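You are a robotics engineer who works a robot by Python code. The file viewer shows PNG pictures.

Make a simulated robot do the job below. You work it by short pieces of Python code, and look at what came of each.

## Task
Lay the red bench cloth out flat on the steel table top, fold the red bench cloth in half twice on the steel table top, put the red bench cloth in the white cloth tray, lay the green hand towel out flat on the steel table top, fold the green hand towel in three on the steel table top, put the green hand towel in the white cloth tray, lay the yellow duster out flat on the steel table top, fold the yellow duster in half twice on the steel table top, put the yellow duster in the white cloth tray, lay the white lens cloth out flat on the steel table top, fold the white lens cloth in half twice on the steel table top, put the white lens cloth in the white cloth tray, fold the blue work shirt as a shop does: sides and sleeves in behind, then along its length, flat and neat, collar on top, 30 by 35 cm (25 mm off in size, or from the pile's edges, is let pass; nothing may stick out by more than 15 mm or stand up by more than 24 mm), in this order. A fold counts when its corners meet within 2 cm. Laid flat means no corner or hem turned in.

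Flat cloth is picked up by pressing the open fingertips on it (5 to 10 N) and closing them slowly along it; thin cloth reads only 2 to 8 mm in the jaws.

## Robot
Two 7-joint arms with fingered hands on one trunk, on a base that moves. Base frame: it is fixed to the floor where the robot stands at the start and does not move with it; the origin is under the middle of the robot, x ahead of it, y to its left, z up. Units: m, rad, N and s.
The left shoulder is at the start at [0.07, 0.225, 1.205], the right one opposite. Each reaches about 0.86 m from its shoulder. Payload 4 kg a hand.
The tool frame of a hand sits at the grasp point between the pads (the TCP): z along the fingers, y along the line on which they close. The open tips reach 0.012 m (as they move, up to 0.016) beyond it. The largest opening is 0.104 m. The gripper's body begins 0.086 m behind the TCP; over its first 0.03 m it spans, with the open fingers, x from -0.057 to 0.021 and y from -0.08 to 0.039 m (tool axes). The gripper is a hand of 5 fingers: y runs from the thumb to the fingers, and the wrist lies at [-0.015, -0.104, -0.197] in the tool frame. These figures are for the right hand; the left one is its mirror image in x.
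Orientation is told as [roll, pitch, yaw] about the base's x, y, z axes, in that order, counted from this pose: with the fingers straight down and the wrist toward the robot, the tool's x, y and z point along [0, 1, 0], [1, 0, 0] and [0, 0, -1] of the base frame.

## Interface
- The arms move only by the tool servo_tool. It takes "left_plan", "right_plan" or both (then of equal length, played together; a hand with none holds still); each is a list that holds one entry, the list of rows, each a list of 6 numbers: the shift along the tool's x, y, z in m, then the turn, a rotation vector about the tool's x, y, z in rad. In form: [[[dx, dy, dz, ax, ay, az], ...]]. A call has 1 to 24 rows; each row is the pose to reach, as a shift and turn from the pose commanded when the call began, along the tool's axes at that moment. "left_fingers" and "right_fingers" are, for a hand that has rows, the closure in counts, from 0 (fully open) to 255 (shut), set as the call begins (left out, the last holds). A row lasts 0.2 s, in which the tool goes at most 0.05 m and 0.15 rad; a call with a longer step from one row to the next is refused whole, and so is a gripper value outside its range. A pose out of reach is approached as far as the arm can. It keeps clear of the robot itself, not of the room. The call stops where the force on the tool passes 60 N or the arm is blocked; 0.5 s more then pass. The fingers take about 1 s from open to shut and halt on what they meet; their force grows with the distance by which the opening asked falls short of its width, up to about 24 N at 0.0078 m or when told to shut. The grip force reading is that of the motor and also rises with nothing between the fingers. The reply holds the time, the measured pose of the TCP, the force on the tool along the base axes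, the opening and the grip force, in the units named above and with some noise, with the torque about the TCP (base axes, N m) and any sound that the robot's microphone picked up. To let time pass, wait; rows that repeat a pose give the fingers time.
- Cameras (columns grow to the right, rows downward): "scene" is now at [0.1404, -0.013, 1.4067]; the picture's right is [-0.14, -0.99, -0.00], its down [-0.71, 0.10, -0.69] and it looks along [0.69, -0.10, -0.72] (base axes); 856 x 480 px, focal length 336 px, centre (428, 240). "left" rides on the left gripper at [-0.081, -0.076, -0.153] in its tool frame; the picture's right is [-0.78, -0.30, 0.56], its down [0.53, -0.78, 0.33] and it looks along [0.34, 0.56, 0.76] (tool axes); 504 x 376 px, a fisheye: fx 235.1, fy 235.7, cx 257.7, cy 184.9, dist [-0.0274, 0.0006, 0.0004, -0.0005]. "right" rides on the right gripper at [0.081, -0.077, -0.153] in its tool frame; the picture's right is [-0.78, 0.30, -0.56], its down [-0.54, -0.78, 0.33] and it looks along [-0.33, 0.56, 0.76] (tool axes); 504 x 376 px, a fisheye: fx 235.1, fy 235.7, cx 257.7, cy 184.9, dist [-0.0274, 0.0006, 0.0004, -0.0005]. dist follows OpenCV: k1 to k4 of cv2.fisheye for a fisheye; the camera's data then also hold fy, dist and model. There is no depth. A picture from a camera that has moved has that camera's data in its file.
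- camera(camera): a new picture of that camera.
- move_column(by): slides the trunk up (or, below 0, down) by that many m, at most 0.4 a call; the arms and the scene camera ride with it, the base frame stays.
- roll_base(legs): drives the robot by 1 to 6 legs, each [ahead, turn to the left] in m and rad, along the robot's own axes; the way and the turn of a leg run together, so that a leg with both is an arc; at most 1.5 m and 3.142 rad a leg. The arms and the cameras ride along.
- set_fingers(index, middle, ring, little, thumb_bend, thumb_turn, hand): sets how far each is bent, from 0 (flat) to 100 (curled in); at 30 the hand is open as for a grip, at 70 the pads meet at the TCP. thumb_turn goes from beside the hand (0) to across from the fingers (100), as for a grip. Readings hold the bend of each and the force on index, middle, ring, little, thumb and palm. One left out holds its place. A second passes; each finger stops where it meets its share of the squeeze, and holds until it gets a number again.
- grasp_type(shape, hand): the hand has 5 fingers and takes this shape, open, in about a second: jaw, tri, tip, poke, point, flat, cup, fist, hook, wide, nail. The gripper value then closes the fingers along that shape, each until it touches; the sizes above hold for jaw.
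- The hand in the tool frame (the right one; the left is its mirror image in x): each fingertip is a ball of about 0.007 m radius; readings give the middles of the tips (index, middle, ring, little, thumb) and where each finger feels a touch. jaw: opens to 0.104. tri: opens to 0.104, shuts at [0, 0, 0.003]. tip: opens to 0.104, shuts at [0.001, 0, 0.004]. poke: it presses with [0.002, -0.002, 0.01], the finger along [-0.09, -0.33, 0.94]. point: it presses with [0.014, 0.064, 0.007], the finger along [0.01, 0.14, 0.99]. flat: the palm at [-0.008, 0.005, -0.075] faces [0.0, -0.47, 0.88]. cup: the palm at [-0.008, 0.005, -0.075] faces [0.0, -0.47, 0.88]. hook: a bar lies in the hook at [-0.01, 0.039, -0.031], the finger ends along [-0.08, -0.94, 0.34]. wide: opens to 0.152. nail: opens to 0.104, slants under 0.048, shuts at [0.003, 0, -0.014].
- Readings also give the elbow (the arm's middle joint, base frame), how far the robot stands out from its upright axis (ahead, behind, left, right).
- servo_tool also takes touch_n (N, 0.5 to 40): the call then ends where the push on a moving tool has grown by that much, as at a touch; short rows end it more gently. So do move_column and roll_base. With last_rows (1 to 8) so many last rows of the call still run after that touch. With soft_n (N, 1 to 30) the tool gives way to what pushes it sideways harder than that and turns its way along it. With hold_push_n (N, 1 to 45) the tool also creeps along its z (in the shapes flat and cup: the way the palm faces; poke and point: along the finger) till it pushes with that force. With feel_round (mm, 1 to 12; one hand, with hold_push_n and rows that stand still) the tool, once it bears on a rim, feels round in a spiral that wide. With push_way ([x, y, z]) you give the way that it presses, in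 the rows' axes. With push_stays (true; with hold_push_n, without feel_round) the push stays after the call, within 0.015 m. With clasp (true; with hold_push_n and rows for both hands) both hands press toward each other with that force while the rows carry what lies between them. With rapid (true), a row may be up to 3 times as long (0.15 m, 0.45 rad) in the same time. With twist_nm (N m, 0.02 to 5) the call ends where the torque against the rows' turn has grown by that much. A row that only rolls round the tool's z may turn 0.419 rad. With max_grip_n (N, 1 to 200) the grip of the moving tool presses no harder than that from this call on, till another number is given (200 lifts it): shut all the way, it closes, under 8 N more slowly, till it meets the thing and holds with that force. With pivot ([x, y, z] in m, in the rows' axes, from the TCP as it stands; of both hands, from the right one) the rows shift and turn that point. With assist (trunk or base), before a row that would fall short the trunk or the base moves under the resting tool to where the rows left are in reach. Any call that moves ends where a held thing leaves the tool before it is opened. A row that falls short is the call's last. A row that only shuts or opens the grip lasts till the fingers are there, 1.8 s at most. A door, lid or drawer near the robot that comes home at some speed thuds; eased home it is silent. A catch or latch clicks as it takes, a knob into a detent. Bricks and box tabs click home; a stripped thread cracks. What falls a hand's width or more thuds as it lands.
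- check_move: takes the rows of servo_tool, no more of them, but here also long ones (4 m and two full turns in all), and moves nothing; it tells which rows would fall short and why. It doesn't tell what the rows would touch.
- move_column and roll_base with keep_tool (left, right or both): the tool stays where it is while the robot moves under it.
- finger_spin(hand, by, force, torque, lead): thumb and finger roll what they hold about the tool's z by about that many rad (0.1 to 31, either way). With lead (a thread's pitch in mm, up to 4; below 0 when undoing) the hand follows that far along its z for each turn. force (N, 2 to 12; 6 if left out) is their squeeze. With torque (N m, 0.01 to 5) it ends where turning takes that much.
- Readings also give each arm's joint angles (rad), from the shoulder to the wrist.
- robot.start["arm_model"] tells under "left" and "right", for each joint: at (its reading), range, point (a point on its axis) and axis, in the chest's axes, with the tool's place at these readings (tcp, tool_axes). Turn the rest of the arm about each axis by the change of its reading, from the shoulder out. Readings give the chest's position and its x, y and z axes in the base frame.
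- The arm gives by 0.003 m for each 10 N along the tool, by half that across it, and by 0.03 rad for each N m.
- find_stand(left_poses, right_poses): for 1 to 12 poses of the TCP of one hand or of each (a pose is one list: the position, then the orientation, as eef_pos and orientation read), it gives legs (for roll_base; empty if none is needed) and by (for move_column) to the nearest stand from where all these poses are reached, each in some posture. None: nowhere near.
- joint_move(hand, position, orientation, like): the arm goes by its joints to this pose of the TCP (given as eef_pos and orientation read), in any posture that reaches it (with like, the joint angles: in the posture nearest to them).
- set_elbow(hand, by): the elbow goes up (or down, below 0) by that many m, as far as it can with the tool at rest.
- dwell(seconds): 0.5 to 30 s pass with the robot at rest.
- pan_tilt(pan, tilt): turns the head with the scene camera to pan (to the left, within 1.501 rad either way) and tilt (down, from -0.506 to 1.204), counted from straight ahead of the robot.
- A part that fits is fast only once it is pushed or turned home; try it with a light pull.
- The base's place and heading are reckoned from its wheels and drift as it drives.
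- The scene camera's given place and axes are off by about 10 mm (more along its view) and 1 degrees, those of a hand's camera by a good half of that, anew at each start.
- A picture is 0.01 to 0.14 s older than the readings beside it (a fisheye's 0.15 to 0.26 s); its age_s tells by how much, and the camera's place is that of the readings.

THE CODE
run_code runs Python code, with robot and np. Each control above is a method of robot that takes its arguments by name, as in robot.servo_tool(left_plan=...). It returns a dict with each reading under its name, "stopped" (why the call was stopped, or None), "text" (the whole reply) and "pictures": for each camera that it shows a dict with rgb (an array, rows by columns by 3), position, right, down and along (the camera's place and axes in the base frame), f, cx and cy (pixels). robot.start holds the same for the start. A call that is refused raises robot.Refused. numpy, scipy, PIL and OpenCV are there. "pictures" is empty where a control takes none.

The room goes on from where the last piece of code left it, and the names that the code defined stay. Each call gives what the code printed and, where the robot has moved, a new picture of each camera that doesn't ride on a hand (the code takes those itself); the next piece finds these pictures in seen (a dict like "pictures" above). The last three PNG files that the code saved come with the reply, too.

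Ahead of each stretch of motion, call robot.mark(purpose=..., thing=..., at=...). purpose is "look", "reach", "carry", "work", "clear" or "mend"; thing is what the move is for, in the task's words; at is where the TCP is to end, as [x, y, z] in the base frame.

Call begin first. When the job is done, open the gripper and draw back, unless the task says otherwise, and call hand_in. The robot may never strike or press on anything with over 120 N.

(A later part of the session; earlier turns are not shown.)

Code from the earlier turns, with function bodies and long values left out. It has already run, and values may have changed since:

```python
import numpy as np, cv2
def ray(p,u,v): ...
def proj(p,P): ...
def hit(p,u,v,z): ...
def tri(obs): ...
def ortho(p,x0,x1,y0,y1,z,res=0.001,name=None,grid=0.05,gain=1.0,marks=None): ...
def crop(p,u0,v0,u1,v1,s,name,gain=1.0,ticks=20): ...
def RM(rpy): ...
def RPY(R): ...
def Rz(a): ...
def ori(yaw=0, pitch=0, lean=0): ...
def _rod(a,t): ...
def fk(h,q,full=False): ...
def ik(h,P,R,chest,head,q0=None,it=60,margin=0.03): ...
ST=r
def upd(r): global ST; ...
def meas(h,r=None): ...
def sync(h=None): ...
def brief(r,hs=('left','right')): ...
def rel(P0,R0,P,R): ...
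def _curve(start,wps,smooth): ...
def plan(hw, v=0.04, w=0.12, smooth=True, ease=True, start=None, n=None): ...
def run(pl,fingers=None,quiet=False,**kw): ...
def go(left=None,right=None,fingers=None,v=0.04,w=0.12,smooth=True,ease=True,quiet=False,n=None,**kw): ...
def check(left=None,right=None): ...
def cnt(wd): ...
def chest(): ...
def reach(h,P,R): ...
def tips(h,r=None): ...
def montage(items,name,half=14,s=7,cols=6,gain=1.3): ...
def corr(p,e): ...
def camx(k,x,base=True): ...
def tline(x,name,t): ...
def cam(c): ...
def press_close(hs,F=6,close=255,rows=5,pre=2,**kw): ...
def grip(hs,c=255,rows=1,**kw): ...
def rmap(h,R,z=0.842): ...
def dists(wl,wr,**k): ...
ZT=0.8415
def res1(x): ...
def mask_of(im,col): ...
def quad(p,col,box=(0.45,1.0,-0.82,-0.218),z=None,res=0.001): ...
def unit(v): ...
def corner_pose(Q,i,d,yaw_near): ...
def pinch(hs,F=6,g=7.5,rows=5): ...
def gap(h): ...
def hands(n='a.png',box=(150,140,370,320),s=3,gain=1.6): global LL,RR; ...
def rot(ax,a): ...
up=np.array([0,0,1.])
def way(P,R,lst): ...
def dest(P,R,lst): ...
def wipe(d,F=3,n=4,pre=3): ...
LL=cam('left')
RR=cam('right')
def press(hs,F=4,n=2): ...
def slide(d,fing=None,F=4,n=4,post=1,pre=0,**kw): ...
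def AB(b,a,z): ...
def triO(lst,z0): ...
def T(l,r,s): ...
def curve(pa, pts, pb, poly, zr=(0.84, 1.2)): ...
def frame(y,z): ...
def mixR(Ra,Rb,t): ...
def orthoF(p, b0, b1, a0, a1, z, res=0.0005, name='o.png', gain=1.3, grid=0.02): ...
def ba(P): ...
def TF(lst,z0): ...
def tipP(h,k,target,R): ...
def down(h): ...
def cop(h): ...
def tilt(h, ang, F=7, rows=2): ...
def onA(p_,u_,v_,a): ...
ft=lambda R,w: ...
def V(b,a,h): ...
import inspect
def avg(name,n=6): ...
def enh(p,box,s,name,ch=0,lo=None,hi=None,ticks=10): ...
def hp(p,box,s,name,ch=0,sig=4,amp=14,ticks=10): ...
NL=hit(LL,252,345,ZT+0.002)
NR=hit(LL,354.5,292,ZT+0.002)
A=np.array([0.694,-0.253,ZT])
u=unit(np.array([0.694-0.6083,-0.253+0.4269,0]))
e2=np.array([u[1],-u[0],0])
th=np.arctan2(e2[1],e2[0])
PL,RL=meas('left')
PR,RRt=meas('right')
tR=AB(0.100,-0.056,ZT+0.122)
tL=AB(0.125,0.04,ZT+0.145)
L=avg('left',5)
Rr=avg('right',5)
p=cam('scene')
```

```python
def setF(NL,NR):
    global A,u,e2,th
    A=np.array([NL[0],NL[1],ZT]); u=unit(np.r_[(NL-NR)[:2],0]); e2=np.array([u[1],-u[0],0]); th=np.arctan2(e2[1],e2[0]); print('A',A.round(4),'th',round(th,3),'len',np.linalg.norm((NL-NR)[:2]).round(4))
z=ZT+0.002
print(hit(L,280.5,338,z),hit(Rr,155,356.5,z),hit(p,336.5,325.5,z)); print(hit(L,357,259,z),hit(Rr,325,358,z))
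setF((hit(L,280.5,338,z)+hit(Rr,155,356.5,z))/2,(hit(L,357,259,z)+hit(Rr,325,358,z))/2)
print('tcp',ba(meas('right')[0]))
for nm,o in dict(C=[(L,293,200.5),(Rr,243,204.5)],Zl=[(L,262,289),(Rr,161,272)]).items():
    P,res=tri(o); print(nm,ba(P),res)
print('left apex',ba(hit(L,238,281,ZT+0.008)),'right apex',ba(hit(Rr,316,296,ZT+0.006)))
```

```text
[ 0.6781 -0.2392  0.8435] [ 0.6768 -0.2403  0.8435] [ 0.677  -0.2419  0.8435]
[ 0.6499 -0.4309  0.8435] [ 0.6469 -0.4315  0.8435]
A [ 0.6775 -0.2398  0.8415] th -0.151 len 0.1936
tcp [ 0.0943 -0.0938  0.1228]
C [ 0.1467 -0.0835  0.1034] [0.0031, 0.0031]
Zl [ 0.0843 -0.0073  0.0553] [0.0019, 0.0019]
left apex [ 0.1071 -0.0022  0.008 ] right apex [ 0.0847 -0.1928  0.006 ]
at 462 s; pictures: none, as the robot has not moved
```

```python
def pose(P,R): return [float(x) for x in list(P)+list(RPY(R))]
def fs(l,r):
    q=robot.find_stand(left_poses=[pose(*a) for a in l],right_poses=[pose(*a) for a in r]); print(q['text'][:400]); return q
for pit in(-0.6,-0.9):
  for yl,yr in((-0.35,0.2),(-0.7,0.0)):
    l=[((0.44,-0.28,0.84),ori(yl,pit,-0.2)),((0.55,-0.28,1.08),ori(yl,-0.6,-0.2)),((0.68,-0.28,0.95),ori(yl,-0.5,-0.2)),((0.55,-0.28,0.865),ori(yl,-0.8,-0.2))]
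    r=[((0.44,-0.45,0.84),ori(yr,pit,0.2)),((0.55,-0.45,1.08),ori(yr,-0.6,0.2)),((0.68,-0.45,0.95),ori(yr,-0.5,0.2)),((0.55,-0.45,0.865),ori(yr,-0.8,0.2))]
    print(pit,yl,yr); q=fs(l,r)
```

```text
-0.6 -0.35 0.2
legs: [[-0.15, 0.0]]
by: 0.0
-0.6 -0.7 0.0
legs: [[-0.075, 0.0]]
by: 0.1
-0.9 -0.35 0.2
legs: [[-0.15, 0.0]]
by: 0.0
-0.9 -0.7 0.0
legs: [[-0.15, 0.0]]
by: 0.0
at 462 s; pictures: scene
```

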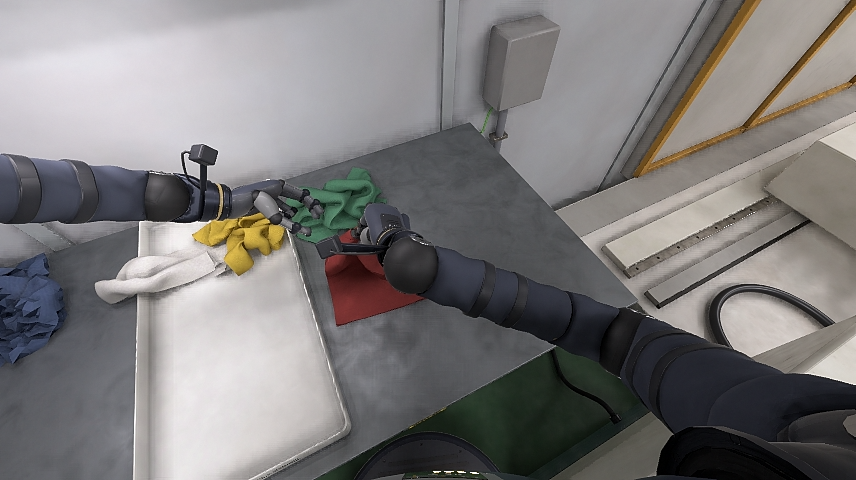

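```python
Rp=ori(-1.0,0,-0.3)
wl=[(AB(0.075,0.03,ZT+0.135),mixR(RL,Rp,0.5)),(AB(0.02,-0.025,ZT+0.075),Rp),(AB(0.034,-0.046,ZT+0.022),Rp)]
r=check(left=wl)
if 'every row is in reach' in r['text']:
    robot.mark(purpose='mend',thing='red bench cloth',at=list(wl[-1][0]))
    go(left=wl,fingers={'left':cnt(0.05)},v=0.03)
    p=cam('scene'); hands('h.png',box=(120,130,400,376),s=3)
```

```text
left hand would fall short: row 2, 3 (row 2: joint 3, 7 at its end (1 is at the shoulder); short by 0.065 m and 0.279 rad; another posture of the arm reaches the last pose; with assist the robot looks for a place from which the rows are in reach)
left fingertips at the last pose, as now bent (base frame): [[0.711, -0.318, 0.862], [0.725, -0.309, 0.857], [0.735, -0.263, 0.908], [0.746, -0.254, 0.912], [0.689, -0.267, 0.86]]
at 462 s; pictures: scene
```

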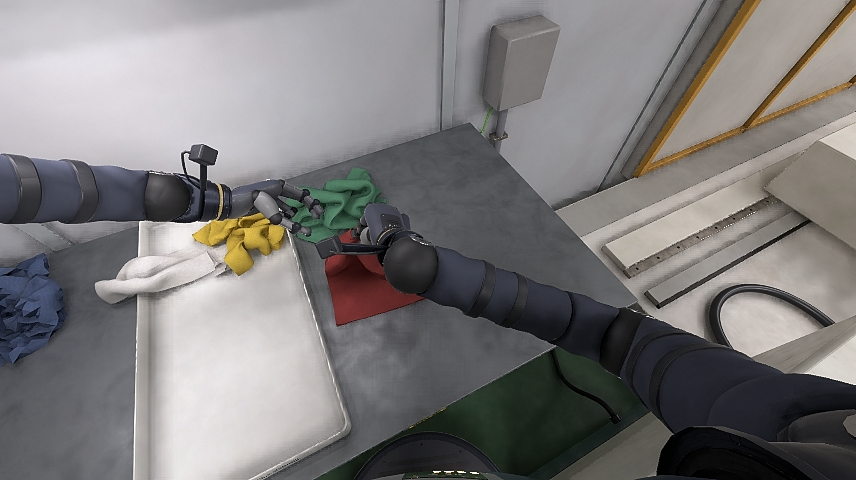

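```python
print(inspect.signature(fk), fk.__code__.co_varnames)
c,hd=chest(); print(c,hd)
def fkw(h,q,c=None,hd=None):
    if c is None: c,hd=chest()
    p_,r_,pts,axs=fk(h,np.array(q)); Rc=Rz(hd)
    return c+Rc@p_, Rc@r_, np.array([c+Rc@x for x in pts])
q0=np.array(ST['left_joint angles']); print(fkw('left',q0)[0], meas('left')[0])
tP=np.array([0.705,-0.215,0.975])
for like in ([0.32,0.65,-0.36,2.1,0.94,-1.0,1.07],[0.9,0.5,-1.0,1.7,0.5,-1.0,1.3],[1.3,0.6,-1.5,1.7,0.5,-0.8,1.8]):
    q,e,el=ik('left',tP,Rp,c,hd,q0=np.array(like)); print(np.round(q,2),e,np.round(el,3))
    for t in (0.25,0.5,0.75):
        P_,R_,pts=fkw('left',q0+(q-q0)*t); print('   ',P_.round(3),RPY(R_))
```

```text
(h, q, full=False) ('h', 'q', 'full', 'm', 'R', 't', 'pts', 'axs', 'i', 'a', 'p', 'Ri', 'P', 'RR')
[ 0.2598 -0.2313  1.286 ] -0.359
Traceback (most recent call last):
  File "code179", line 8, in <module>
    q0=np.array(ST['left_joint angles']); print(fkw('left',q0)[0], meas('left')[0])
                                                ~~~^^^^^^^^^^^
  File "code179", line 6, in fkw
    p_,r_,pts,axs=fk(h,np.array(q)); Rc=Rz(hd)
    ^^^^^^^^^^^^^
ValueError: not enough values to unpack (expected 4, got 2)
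at 462 s; pictures: none, as the robot has not moved
```

```python
def fkw(h,q,c=None,hd=None):
    if c is None: c,hd=chest()
    p_,r_,pts,axs=fk(h,np.array(q),True); Rc=Rz(hd)
    return c+Rc@p_, Rc@r_, np.array([c+Rc@x for x in pts])
q0=np.array(ST['left_joint angles']); print(fkw('left',q0)[0], meas('left')[0])
tP=np.array([0.705,-0.215,0.975])
for like in ([0.32,0.65,-0.36,2.1,0.94,-1.0,1.07],[0.9,0.5,-1.0,1.7,0.5,-1.0,1.3],[1.3,0.6,-1.5,1.7,0.5,-0.8,1.8]):
    q,e,el=ik('left',tP,Rp,c,hd,q0=np.array(like)); print(np.round(q,2),e,np.round(el,3))
    for t in (0.25,0.5,0.75):
        P_,R_,pts=fkw('left',q0+(q-q0)*t); print('   ',P_.round(3),RPY(R_))
```

```text
[ 0.8247 -0.2736  0.9859] [ 0.8248 -0.2723  0.9866]
[ 0.32  1.01 -0.53  2.17  1.21 -1.06  0.22] 8.996650925964635e-05 [0.569 0.186 1.117]
    [ 0.781 -0.355  0.973] [-0.8668 -0.0143 -0.5827]
    [ 0.758 -0.363  0.974] [-0.7341 -0.0981 -0.5958]
    [ 0.738 -0.309  0.973] [-0.5261 -0.0847 -0.7263]
[ 0.81  1.21 -1.16  2.18  1.27 -0.76  0.35] 0.0002117934310516681 [0.606 0.202 1.2  ]
    [ 0.798 -0.316  0.974] [-0.8483  0.0107 -0.5548]
    [ 0.777 -0.312  0.969] [-0.7055 -0.0746 -0.577 ]
    [ 0.747 -0.274  0.968] [-0.503  -0.0714 -0.719 ]
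[ 1.62  1.2  -2.08  2.17  1.28 -0.48  0.5 ] 0.00016323383782129746 [0.639 0.188 1.282]
    [ 0.814 -0.278  0.982] [-0.7791  0.0256 -0.5593]
    [ 0.794 -0.267  0.976] [-0.6171 -0.0604 -0.6118]
    [ 0.757 -0.245  0.972] [-0.4407 -0.0588 -0.7565]
at 462 s; pictures: none, as the robot has not moved
```

```python
def jm(h,P,R,like=None):
    kw={} if like is None else dict(like=[float(x) for x in like])
    r=upd(robot.joint_move(hand=h,position=[float(x) for x in P],orientation=[float(x) for x in RPY(R)],**kw)); sync(); brief(r,[h]); print(r[h+'_joint angles']); return r
tgt=AB(0.034,-0.046,ZT+0.026)
robot.mark(purpose='mend',thing='red bench cloth',at=list(tgt))
jm('left',np.array([0.70,-0.225,0.965]),Rp,like=[1.3,1.2,-1.7,2.17,1.28,-0.6,0.43])
wl=[(AB(0.02,-0.025,ZT+0.07),Rp),(tgt,Rp)]
r=check(left=wl)
if 'every row is in reach' in r['text']:
    go(left=wl,v=0.025)
    print(tips('left'))
p=cam('scene'); hands('h.png',box=(120,130,400,376),s=3)
```

```text
left p [0.6999, -0.2247, 0.9643] o [-0.295, -0.002, -0.996] F [-1.3, -0.2, -0.2] w 0.0392 gf 0.1 ff [0.0, 0.1, 0.0, 0.1, 0.1, 0.0] el [0.6336, 0.1917, 1.236]
t 464.9 stopped None 
[1.237, 1.201, -1.681, 2.18, 1.19, -0.599, 0.515]
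every row is in reach
left fingertips at the last pose, as now bent (base frame): [[0.71, -0.319, 0.867], [0.723, -0.31, 0.862], [0.734, -0.263, 0.913], [0.745, -0.255, 0.916], [0.688, -0.268, 0.865]]
left p [0.7047, -0.2924, 0.8656] o [-0.31, 0.002, -1.0] F [-1.1, 0.2, 0.3] w 0.0392 gf 0.1 ff [0.0, 0.0, 0.0, 0.1, 0.1, 0.0] el [0.6674, 0.116, 1.1727]
t 466.9 stopped None 
[[ 0.7106 -0.3201  0.8647]
 [ 0.7248 -0.3113  0.8589]
 [ 0.7344 -0.2643  0.9105]
 [ 0.7458 -0.2562  0.9131]
 [ 0.6887 -0.2689  0.8625]]
at 467 s; pictures: scene, h.png
```

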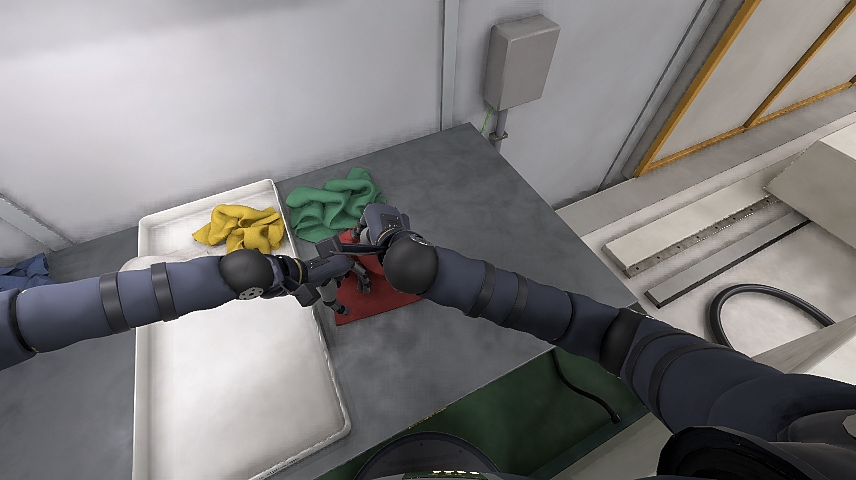

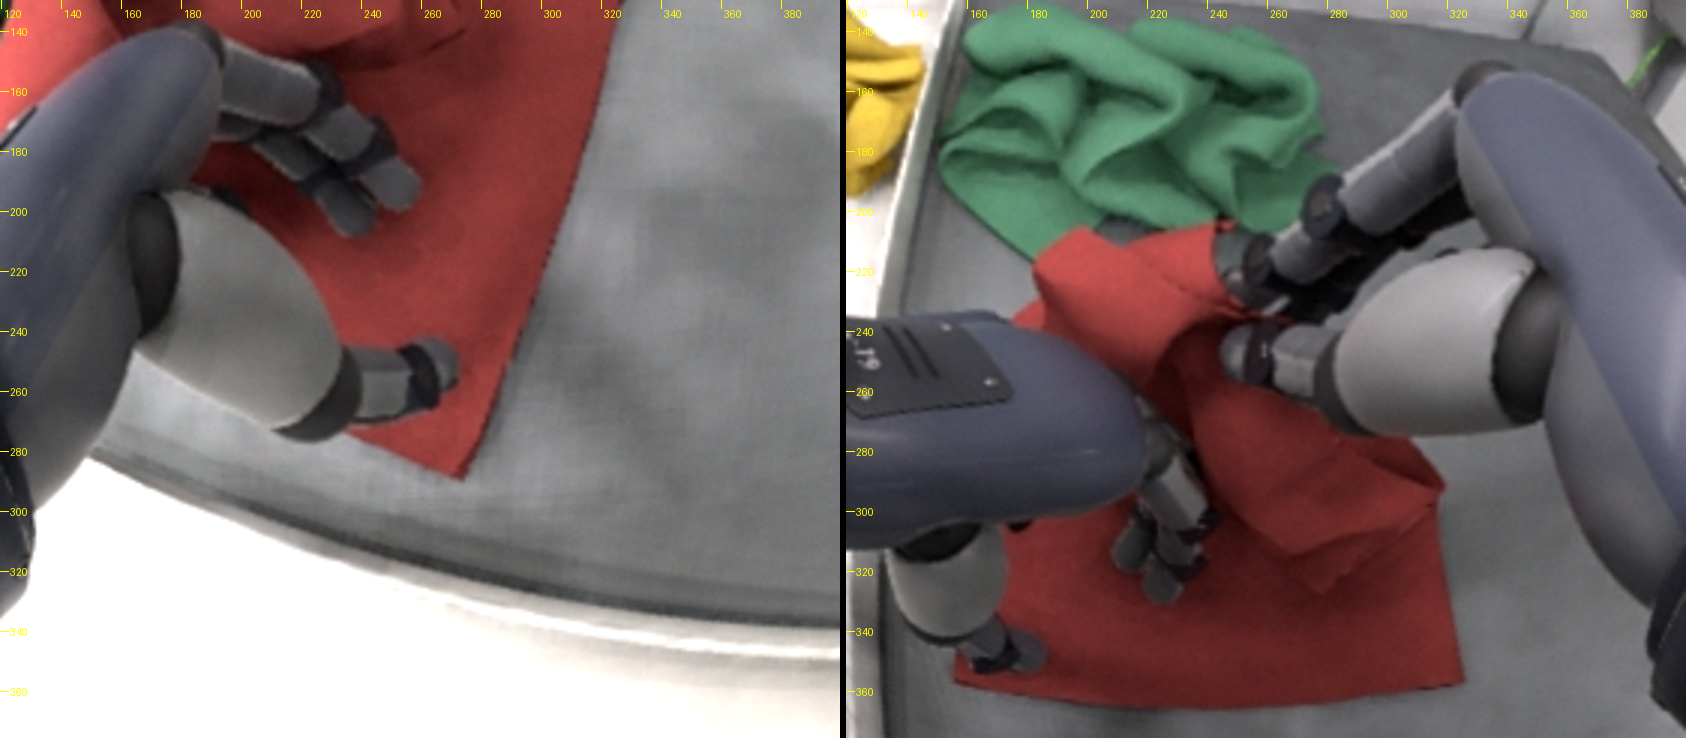

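```python
Rp2=Rp@rot(np.array([1.,0,0]),-0.06)
Pl=np.array([0.7047,-0.2924,0.8545])
go(left=[(Pl,Rp2)],v=0.006,touch_n=3,quiet=True); sync('left'); press(['left'],5); print(cop('left'),tips('left')[:,2])
Pl,Rl=meas('left'); Pl=Pl-np.array([0,0,0.0012])
D=np.array([-0.125,-0.03,0])
wl=[];wr=[]
for s,(b,a,h),pit in ((0.35,(0.14,-0.088,0.108),-0.08),(0.7,(0.185,-0.08,0.075),0.12),(1.0,(0.214,-0.075,0.032),0.3)):
    wl.append((Pl+D*s,Rl)); wr.append((AB(b,a,ZT+h)+D*s,ori(-0.45+0.2*s,pit,0.45-0.15*s)))
r=check(left=wl,right=wr)
```

```text
press [(0.855, 5.4, [0.0, 0.0, 0.1, 0.0, 0.0, 0.0])]
-0.027750062320084652 [0.8555 0.8498 0.8995 0.9021 0.8503]
every row is in reach
left fingertips at the last pose, as now bent (base frame): [[0.585, -0.352, 0.852], [0.599, -0.344, 0.847], [0.607, -0.294, 0.896], [0.617, -0.286, 0.899], [0.562, -0.302, 0.847]]
right fingertips at the last pose, as now bent (base frame): [[0.759, -0.367, 0.87], [0.752, -0.384, 0.864], [0.755, -0.422, 0.928], [0.75, -0.434, 0.93], [0.744, -0.372, 0.872]]
at 470 s; pictures: scene
```

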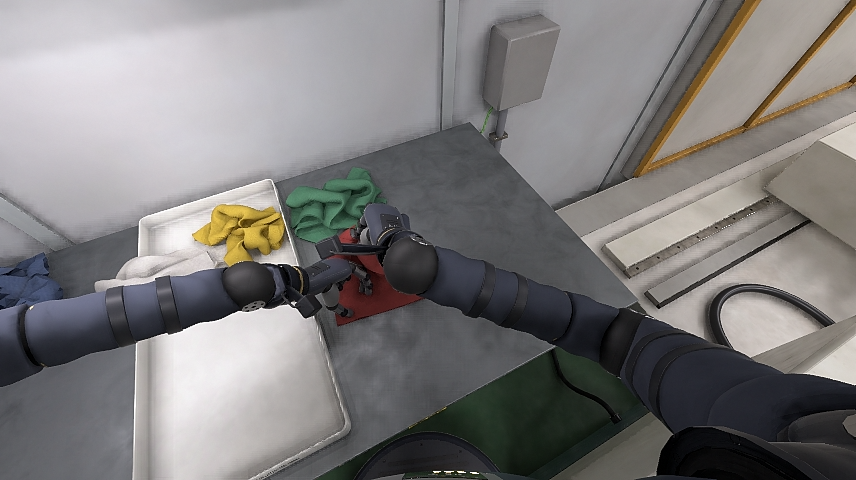

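```python
tilt('left',-0.022,F=5); print(cop('left'),ST['left_force'])
Pl,Rl=meas('left'); Pl=Pl-np.array([0,0,0.0015])
wl=[(Pl+D*s,Rl) for s in(0.35,0.7,1.0)]
go(left=wl,right=wr,v=0.018)
p=cam('scene'); L=avg('left',3); Rr=avg('right',3)
crop(L,60,20,380,320,3,'l.png',gain=1.5); crop(Rr,80,130,420,376,3,'r.png',gain=1.8)
```

```text
-0.01529634283377295 [0.0, -1.0, 2.6]
left p [0.5793, -0.3237, 0.8555] o [-0.309, -0.033, -0.992] F [0.1, 1.5, 5.5] w 0.0381 gf 0.0 ff [0.0, 0.0, 0.0, 0.0, 0.0, 0.0] el [0.6219, 0.1095, 1.0929]
right p [0.7539, -0.3771, 0.875] o [0.303, 0.299, -0.253] F [-0.4, 0.7, -0.5] w 0.0 gf 5.9 ff [0.0, 0.0, 0.1, 0.1, 0.1, 0.0] el [0.4352, -0.6042, 1.0497]
t 473.4 stopped None
at 474 s; pictures: scene, l.png, r.png
```

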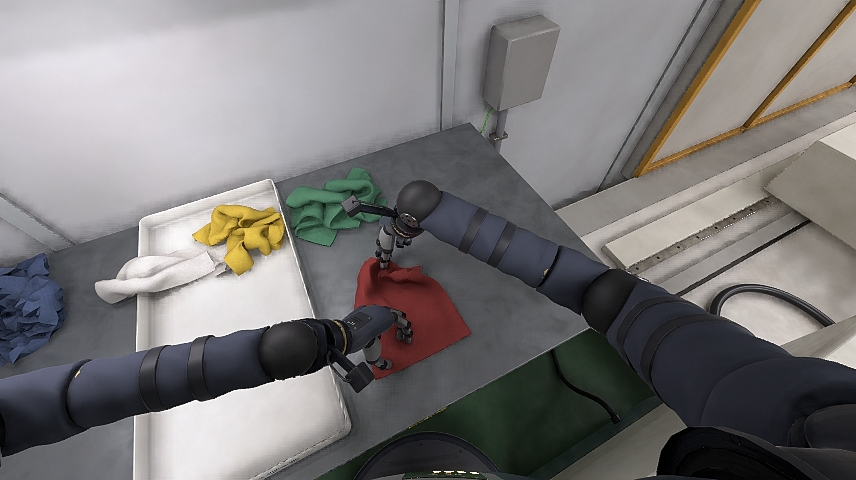

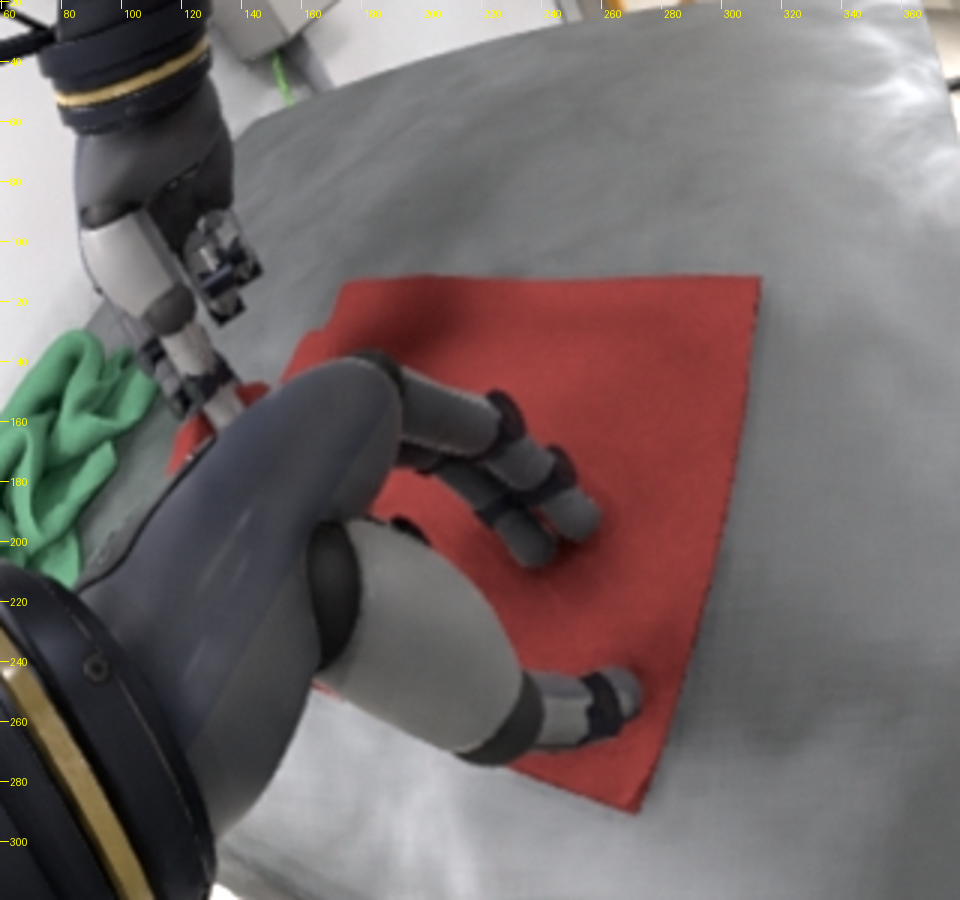

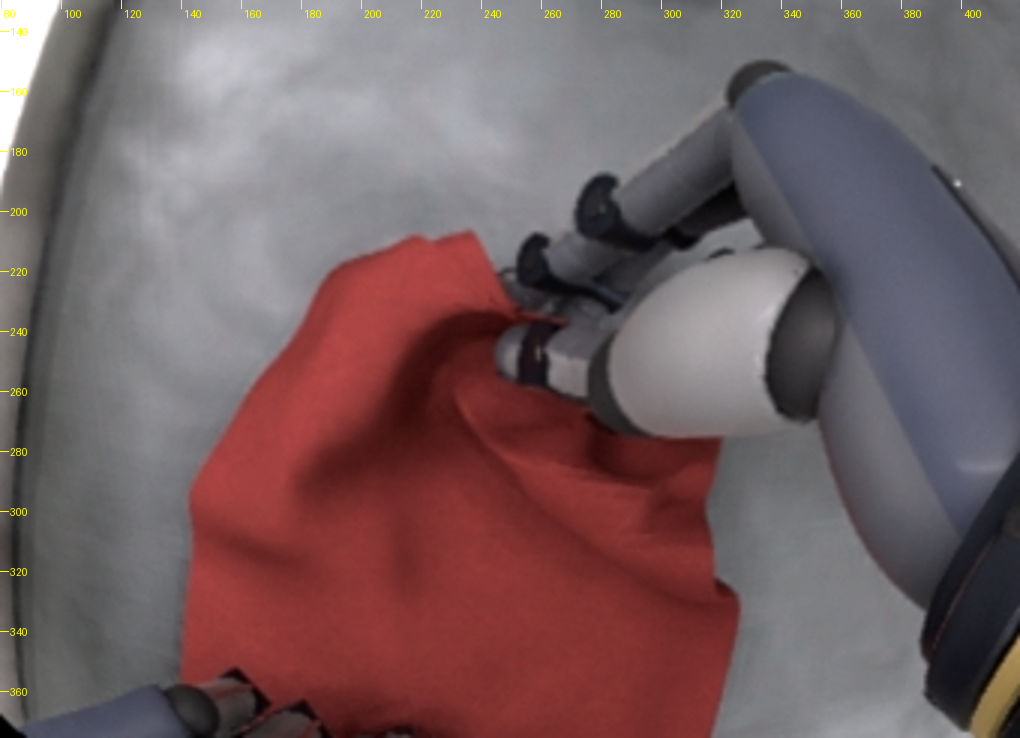

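```python
Pr,Rq=meas('right')
go(right=[(Pr+0.018*e2+np.array([0,0,-0.012]),Rq)],v=0.008)
Rr=avg('right',2); crop(Rr,80,130,420,376,3,'r0.png',gain=1.8)
Pr,Rq=meas('right')
grip(['right'],cnt(0.02),rows=3)
robot.mark(purpose='clear',thing='red bench cloth',at=list(Pr+0.02*e2+np.array([0,0,0.045])))
go(right=[(Pr+0.012*e2+np.array([0,0,0.015]),Rq),(Pr+0.02*e2+np.array([0,0,0.045]),ori(-0.25,0.1,0.3))],v=0.02)
p=cam('scene'); L=avg('left',3); Rr=avg('right',3)
crop(p,320,220,500,400,5,'s.png',gain=1.5); crop(Rr,80,130,420,376,3,'r.png',gain=1.8)
```

```text
right p [0.7725, -0.3814, 0.8619] o [0.303, 0.299, -0.253] F [-1.0, 0.1, 0.9] w 0.0 gf 6.1 ff [0.0, 0.0, 0.1, 0.1, 0.0, 0.0] el [0.4445, -0.5994, 1.0509]
t 475.8 stopped None 
right p [0.7728, -0.3812, 0.8618] o [0.303, 0.297, -0.254] F [0.1, -0.8, 0.0] w 0.0206 gf 0.0 ff [0.0, 0.0, 0.0, 0.0, 0.1, 0.0] el [0.4445, -0.5994, 1.0509]
t 477.2 stopped None 
right p [0.7914, -0.3852, 0.9069] o [0.3, 0.102, -0.251] F [-0.6, 0.8, -0.2] w 0.0206 gf 0.0 ff [0.0, 0.1, 0.0, 0.0, 0.0, 0.0] el [0.4404, -0.6096, 1.0599]
t 478.7 stopped None
at 479 s; pictures: scene, r0.png, s.png, r.png
```

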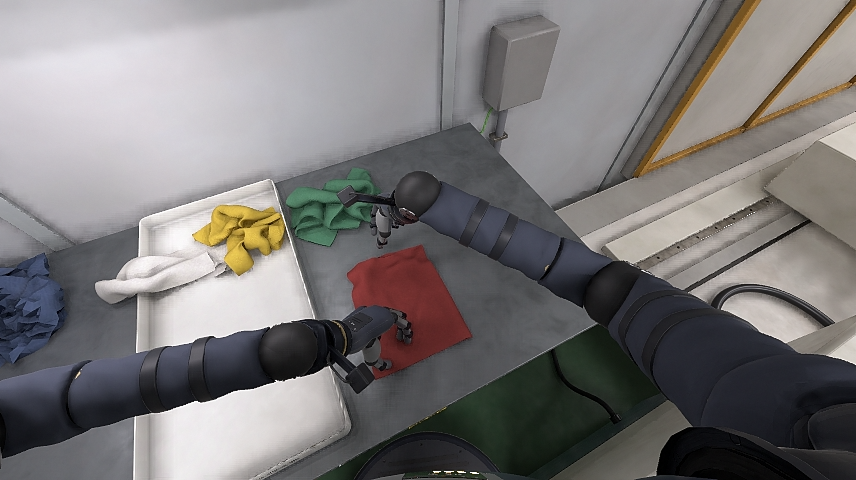

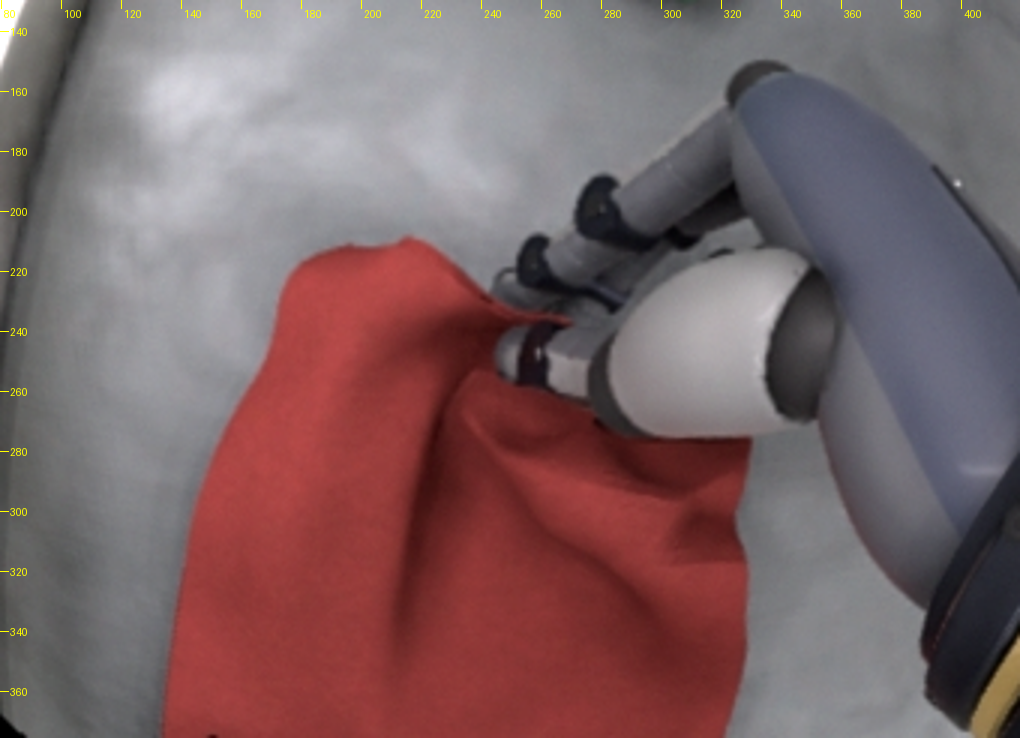

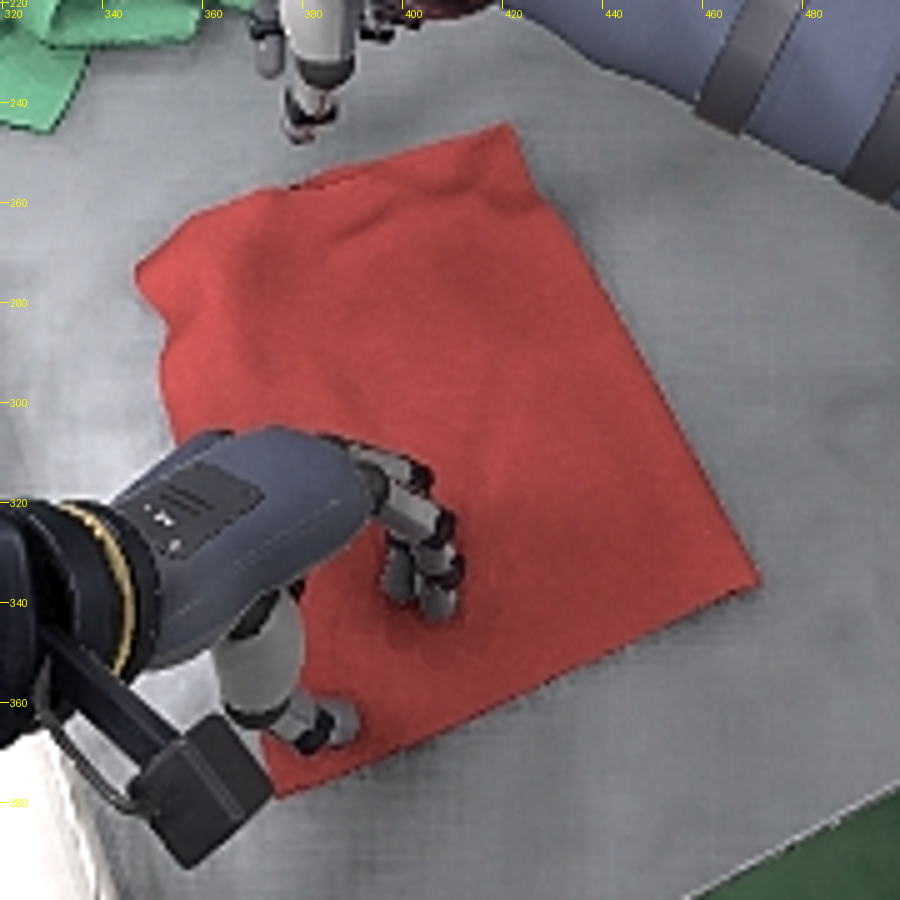

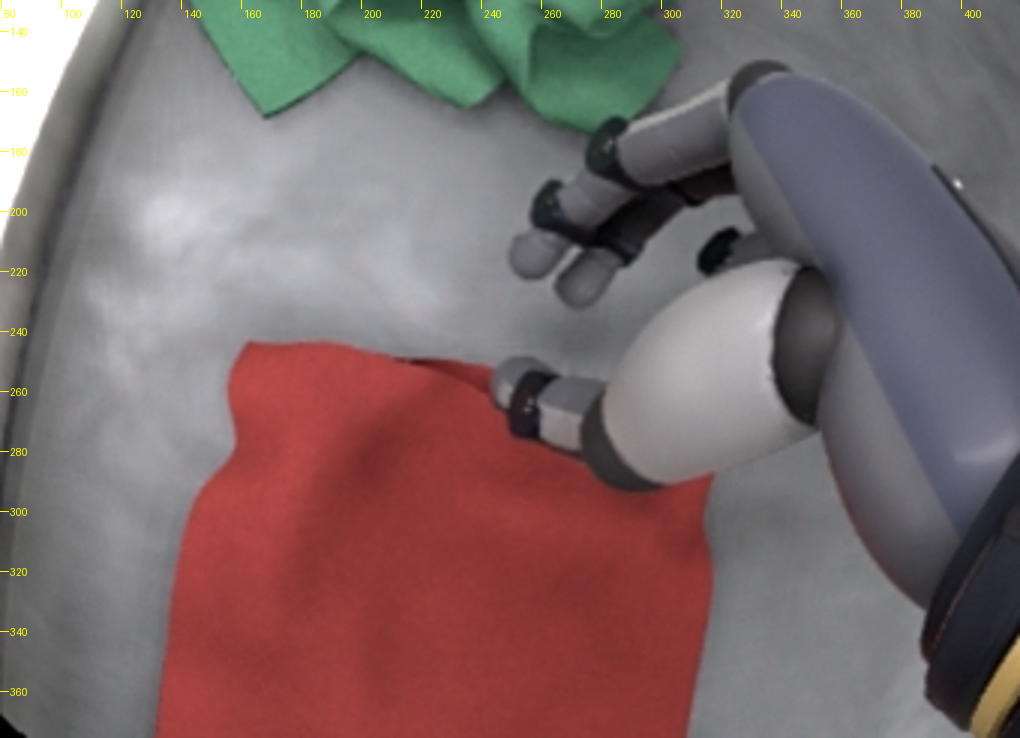

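```python
p=avg('scene',4); Rr=avg('right',5)
z=ZT+0.002
setF(hit(p,374.5,379,z),hit(p,471.5,335.5,z))
orthoF(p,-0.02,0.28,-0.23,0.04,ZT+0.003,res=0.0004,name='o.png',gain=1.5)
orthoF(Rr,0.08,0.28,-0.23,0.04,ZT+0.003,res=0.0003,name='o2.png',gain=1.8)
hp(Rr,(130,225,260,330),8,'l.png',amp=10)
```

```text
A [ 0.5506 -0.2718  0.8415] th -0.049 len 0.1946
at 479 s; pictures: o.png, o2.png, l.png
```

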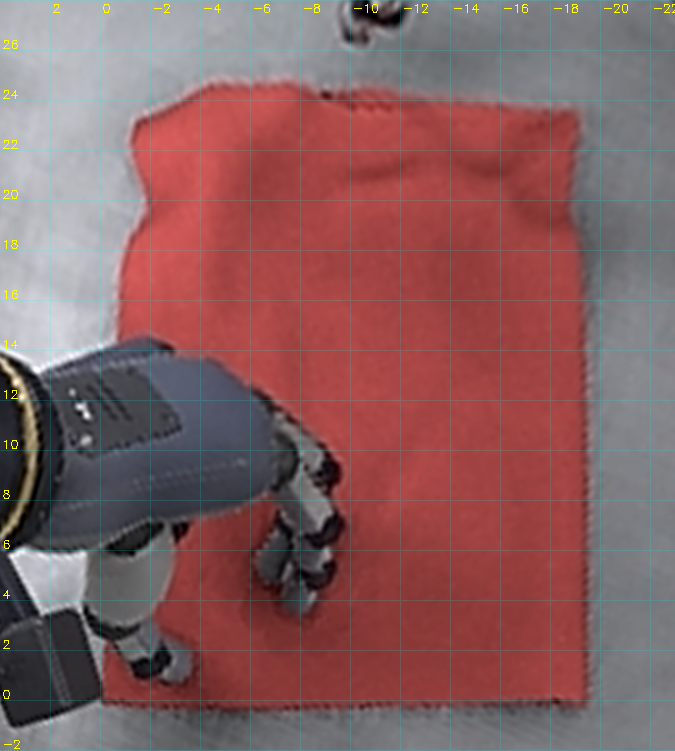

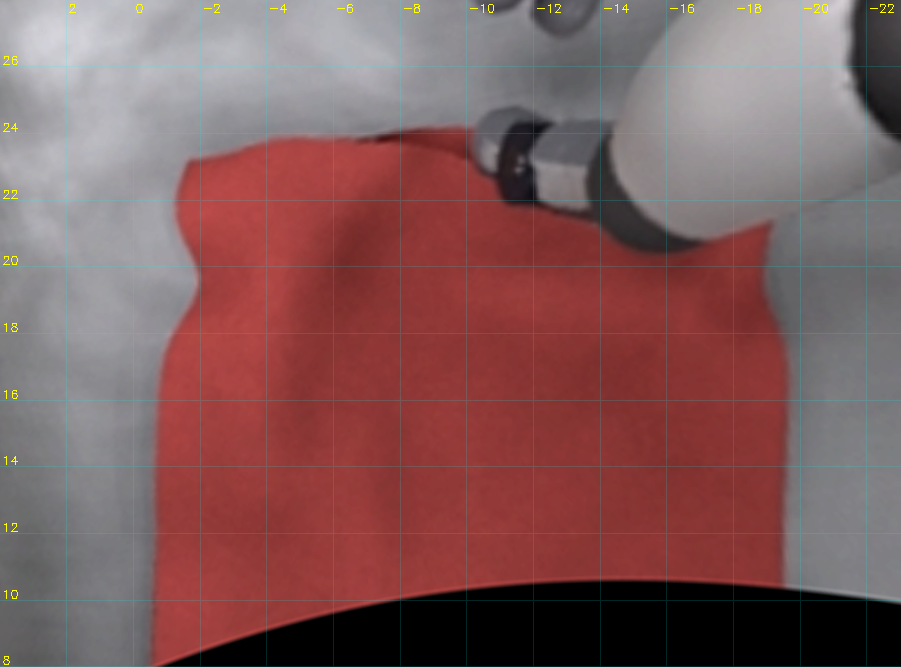

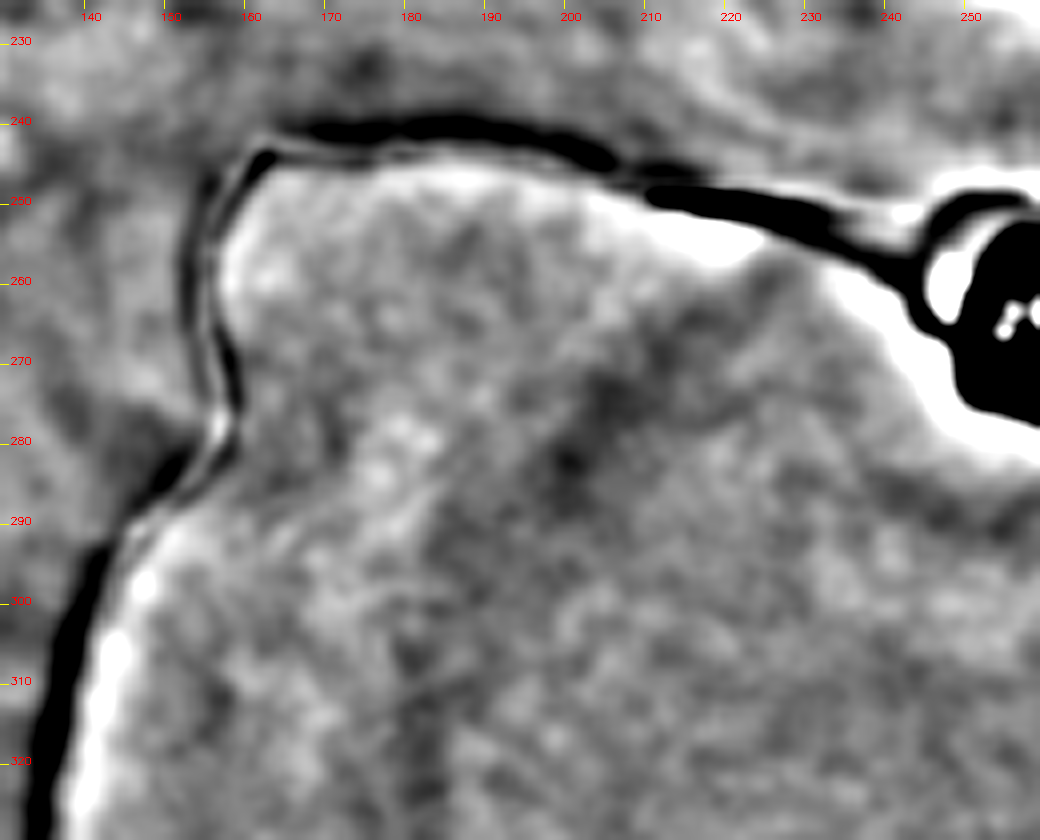

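```python
c0,hd=chest()
qL=np.array(ST['left_joint angles']); qR=np.array(ST['right_joint angles']); print(qL,qR)
for d,dz in((0.15,0),(0.19,0),(0.19,0.06),(0.15,0.06)):
    c=c0-d*np.array([np.cos(hd),np.sin(hd),0])+np.array([0,0,dz]); print('d',d,dz,c.round(3))
    for h,y,yaw,ln,q in(('left',-0.29,-0.4,-0.2,qL),('right',-0.455,0.15,0.2,qR)):
        for P,pit in(((0.5,y,0.92),-0.4),((0.43,y,0.83),-0.9),((0.52,y,1.1),-0.5),((0.69,y,0.97),-0.3),((0.55,y,0.865),-0.9)):
            q,e,el=ik(h,np.array(P),ori(yaw,pit,ln),c,hd,q0=q); print('  ',h,P,np.round(q,2),round(e,3),np.round(el,2))
```

```text
[ 0.646  0.799 -1.501  2.149  0.326 -0.766  1.037] [ 0.763  0.258 -1.047  1.559  0.494 -1.21   1.045]
d 0.15 0 [ 0.12  -0.178  1.286]
   left (0.5, -0.29, 0.92) [ 0.33  0.59 -1.29  2.26 -0.51 -1.33  1.43] 0.0 [0.41 0.13 1.02]
   left (0.43, -0.29, 0.83) [ 0.06  0.46 -1.5   1.71 -1.56 -1.28  2.02] 0.0 [0.33 0.12 0.98]
   left (0.52, -0.29, 1.1) [ 0.48  0.31 -0.97  2.48 -0.28 -1.7   0.97] 0.025 [0.44 0.03 1.01]
   left (0.69, -0.29, 0.97) [ 0.5   0.53 -0.77  1.95  0.16 -1.12  0.94] 0.0 [0.46 0.1  1.04]
   left (0.55, -0.29, 0.865) [-0.24  0.31 -0.71  1.79 -1.74 -0.57  1.98] 0.0 [0.24 0.11 0.97]
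   right (0.5, -0.455, 0.92) [ 0.36  1.02 -0.98  2.11  0.25 -0.44  0.89] 0.0 [ 0.08 -0.69  1.12]
   right (0.43, -0.455, 0.83) [-0.44  0.47 -0.22  1.69 -0.48  0.56  0.86] 0.0 [-0.05 -0.51  1.01]
   right (0.52, -0.455, 1.1) [ 0.74  1.15 -0.92  2.37  0.63 -0.67  0.88] 0.0 [ 0.1  -0.73  1.18]
   right (0.69, -0.455, 0.97) [ 0.95  0.62 -1.17  1.56  0.88 -0.62  0.47] 0.0 [ 0.26 -0.66  1.13]
   right (0.55, -0.455, 0.865) [-0.01  0.6  -0.59  1.62  0.04  0.3   0.57] 0.0 [ 0.06 -0.58  1.01]
d 0.19 0 [ 0.082 -0.164  1.286]
   left (0.5, -0.29, 0.92) [ 0.41  0.57 -1.25  2.18 -0.4  -1.27  1.42] 0.0 [0.4  0.13 1.02]
   left (0.43, -0.29, 0.83) [ 0.11  0.45 -1.44  1.68 -1.5  -1.21  2.03] 0.0 [0.3  0.13 0.98]
   left (0.52, -0.29, 1.1) [ 0.55  0.41 -0.93  2.47 -0.14 -1.63  1.03] 0.0 [0.43 0.07 1.03]
   left (0.69, -0.29, 0.97) [ 0.62  0.52 -0.82  1.8   0.22 -1.05  0.94] 0.0 [0.45 0.1  1.05]
   left (0.55, -0.29, 0.865) [-0.14  0.29 -0.7   1.72 -1.66 -0.54  1.96] 0.0 [0.23 0.11 0.97]
   right (0.5, -0.455, 0.92) [ 0.47  0.97 -1.02  2.    0.41 -0.42  0.76] 0.0 [ 0.07 -0.68  1.11]
   right (0.43, -0.455, 0.83) [-0.29  0.57 -0.37  1.62 -0.23  0.49  0.71] 0.0 [-0.05 -0.54  1.01]
   right (0.52, -0.455, 1.1) [ 0.84  1.09 -0.98  2.23  0.73 -0.64  0.79] 0.0 [ 0.09 -0.71  1.18]
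   right (0.69, -0.455, 0.97) [ 1.04  0.55 -1.23  1.38  1.04 -0.56  0.34] 0.0 [ 0.25 -0.63  1.14]
   right (0.55, -0.455, 0.865) [ 0.17  0.62 -0.75  1.5   0.3   0.33  0.41] 0.0 [ 0.06 -0.59  1.02]
d 0.19 0.06 [ 0.082 -0.164  1.346]
   left (0.5, -0.29, 0.92) [ 0.3   0.55 -1.24  2.01 -0.53 -1.11  1.49] 0.0 [0.37 0.14 1.07]
   left (0.43, -0.29, 0.83) [ 0.04  0.35 -1.36  1.42 -1.65 -1.16  2.23] 0.0 [0.28 0.11 1.03]
   left (0.52, -0.29, 1.1) [ 0.36  0.45 -0.94  2.39 -0.29 -1.42  1.05] 0.0 [0.38 0.1  1.07]
   left (0.69, -0.29, 0.97) [ 0.55  0.5  -0.86  1.69  0.13 -0.9   0.99] 0.0 [0.43 0.1  1.1 ]
   left (0.55, -0.29, 0.865) [-0.11  0.24 -0.72  1.47 -1.97 -0.59  2.3 ] 0.0 [0.23 0.09 1.02]
   right (0.5, -0.455, 0.92) [ 0.4   0.89 -1.05  1.84  0.29 -0.29  0.79] 0.0 [ 0.07 -0.66  1.15]
   right (0.43, -0.455, 0.83) [-0.21  0.48 -0.41  1.35 -0.22  0.66  0.63] 0.0 [-0.02 -0.52  1.05]
   right (0.52, -0.455, 1.1) [ 0.73  1.06 -1.05  2.17  0.53 -0.52  0.86] 0.0 [ 0.09 -0.7   1.22]
   right (0.69, -0.455, 0.97) [ 1.06  0.52 -1.43  1.25  1.08 -0.36  0.36] 0.0 [ 0.26 -0.63  1.2 ]
   right (0.55, -0.455, 0.865) [ 0.24  0.56 -0.88  1.25  0.38  0.51  0.34] 0.0 [ 0.09 -0.58  1.07]
d 0.15 0.06 [ 0.12  -0.178  1.346]
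   left (0.5, -0.29, 0.92) [ 0.22  0.57 -1.27  2.08 -0.62 -1.16  1.51] 0.0 [0.39 0.14 1.07]
   left (0.43, -0.29, 0.83) [-0.    0.37 -1.41  1.44 -1.68 -1.24  2.21] 0.0 [0.3  0.1  1.03]
   left (0.52, -0.29, 1.1) [ 0.27  0.44 -0.99  2.48 -0.4  -1.47  1.03] 0.001 [0.39 0.09 1.05]
   left (0.69, -0.29, 0.97) [ 0.46  0.54 -0.85  1.83  0.06 -0.96  1.03] 0.0 [0.45 0.11 1.09]
   left (0.55, -0.29, 0.865) [-0.18  0.29 -0.77  1.54 -1.96 -0.66  2.28] 0.0 [0.25 0.1  1.03]
   right (0.5, -0.455, 0.92) [ 0.27  0.93 -0.99  1.95  0.12 -0.32  0.91] 0.0 [ 0.08 -0.68  1.15]
   right (0.43, -0.455, 0.83) [-0.35  0.4  -0.26  1.43 -0.42  0.71  0.73] 0.0 [-0.02 -0.5   1.05]
   right (0.52, -0.455, 1.1) [ 0.62  1.13 -1.    2.3   0.4  -0.55  0.96] 0.0 [ 0.1  -0.72  1.22]
   right (0.69, -0.455, 0.97) [ 0.95  0.6  -1.33  1.45  0.83 -0.44  0.53] 0.0 [ 0.27 -0.65  1.19]
   right (0.55, -0.455, 0.865) [ 0.02  0.5  -0.62  1.37  0.    0.47  0.54] 0.0 [ 0.07 -0.56  1.05]
at 479 s; pictures: none, as the robot has not moved
```

```python
robot.mark(purpose='reach',thing='red bench cloth',at=[0.63,-0.37,0.87])
Pl,Rl=meas('left'); Pr,Rq=meas('right')
go(left=[(Pl+np.array([0.0,0.0,0.03]),Rl),(Pl+np.array([0.03,0.0,0.07]),ori(-0.8,-0.2,-0.25))],right=[(Pr+np.array([0,-0.02,0]),ori(-0.2,0.05,0.2)),(Pr+np.array([0.0,-0.045,-0.01]),ori(-0.1,0,0.1))],fingers={'right':cnt(0.06),'left':cnt(0.04)},v=0.03)
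r=upd(robot.roll_base(legs=[[-0.17,0]])); sync(); brief(r); print(r['robot x, y, heading'],r['chest position'])
r=upd(robot.pan_tilt(pan=-0.05,tilt=1.05)); sync()
p=cam('scene'); hands('h.png',box=(0,0,504,376),s=2)
```

```text
left p [0.6072, -0.3223, 0.9216] o [-0.243, -0.203, -0.8] F [-0.5, 0.0, 0.2] w 0.0389 gf 0.0 ff [0.0, 0.0, 0.0, 0.0, 0.0, 0.0] el [0.6094, 0.1264, 1.0927]
right p [0.7903, -0.43, 0.8979] o [0.101, 0.003, -0.104] F [-0.4, -0.8, 0.6] w 0.0582 gf 0.0 ff [0.0, 0.0, 0.1, 0.0, 0.1, 0.0] el [0.4317, -0.6354, 1.0728]
t 480.5 stopped None 
left p [0.4443, -0.2635, 0.9213] o [-0.242, -0.203, -0.804] F [0.4, 0.7, 0.6] w 0.0389 gf 0.0 ff [0.1, 0.0, 0.1, 0.1, 0.0, 0.0] el [0.4493, 0.184, 1.0911]
right p [0.6282, -0.3734, 0.8984] o [0.099, 0.001, -0.109] F [-1.2, 0.3, -0.5] w 0.0582 gf 0.1 ff [0.0, 0.1, 0.0, 0.1, 0.1, 0.1] el [0.269, -0.5782, 1.0726]
t 482.4 stopped None 
[0.0975, -0.1721, -0.366] [0.0975, -0.1712, 1.2853]
at 483 s; pictures: scene
```

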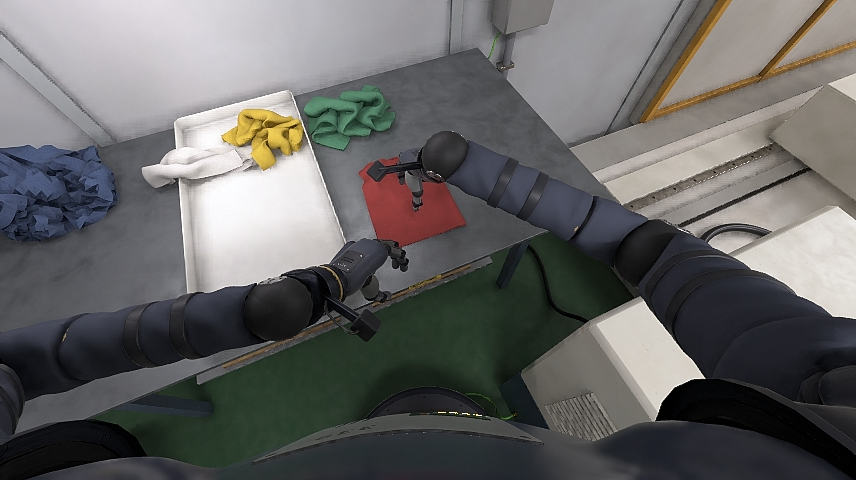

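```python
p=avg('scene',3); L=avg('left',2); Rr=avg('right',2)
crop(p,180,200,580,430,4,'s.png',gain=1.7)
crop(L,0,0,504,376,2,'l.png',gain=1.7); crop(Rr,0,0,504,376,2,'r.png',gain=1.7)
```

```text
at 483 s; pictures: s.png, l.png, r.png
```

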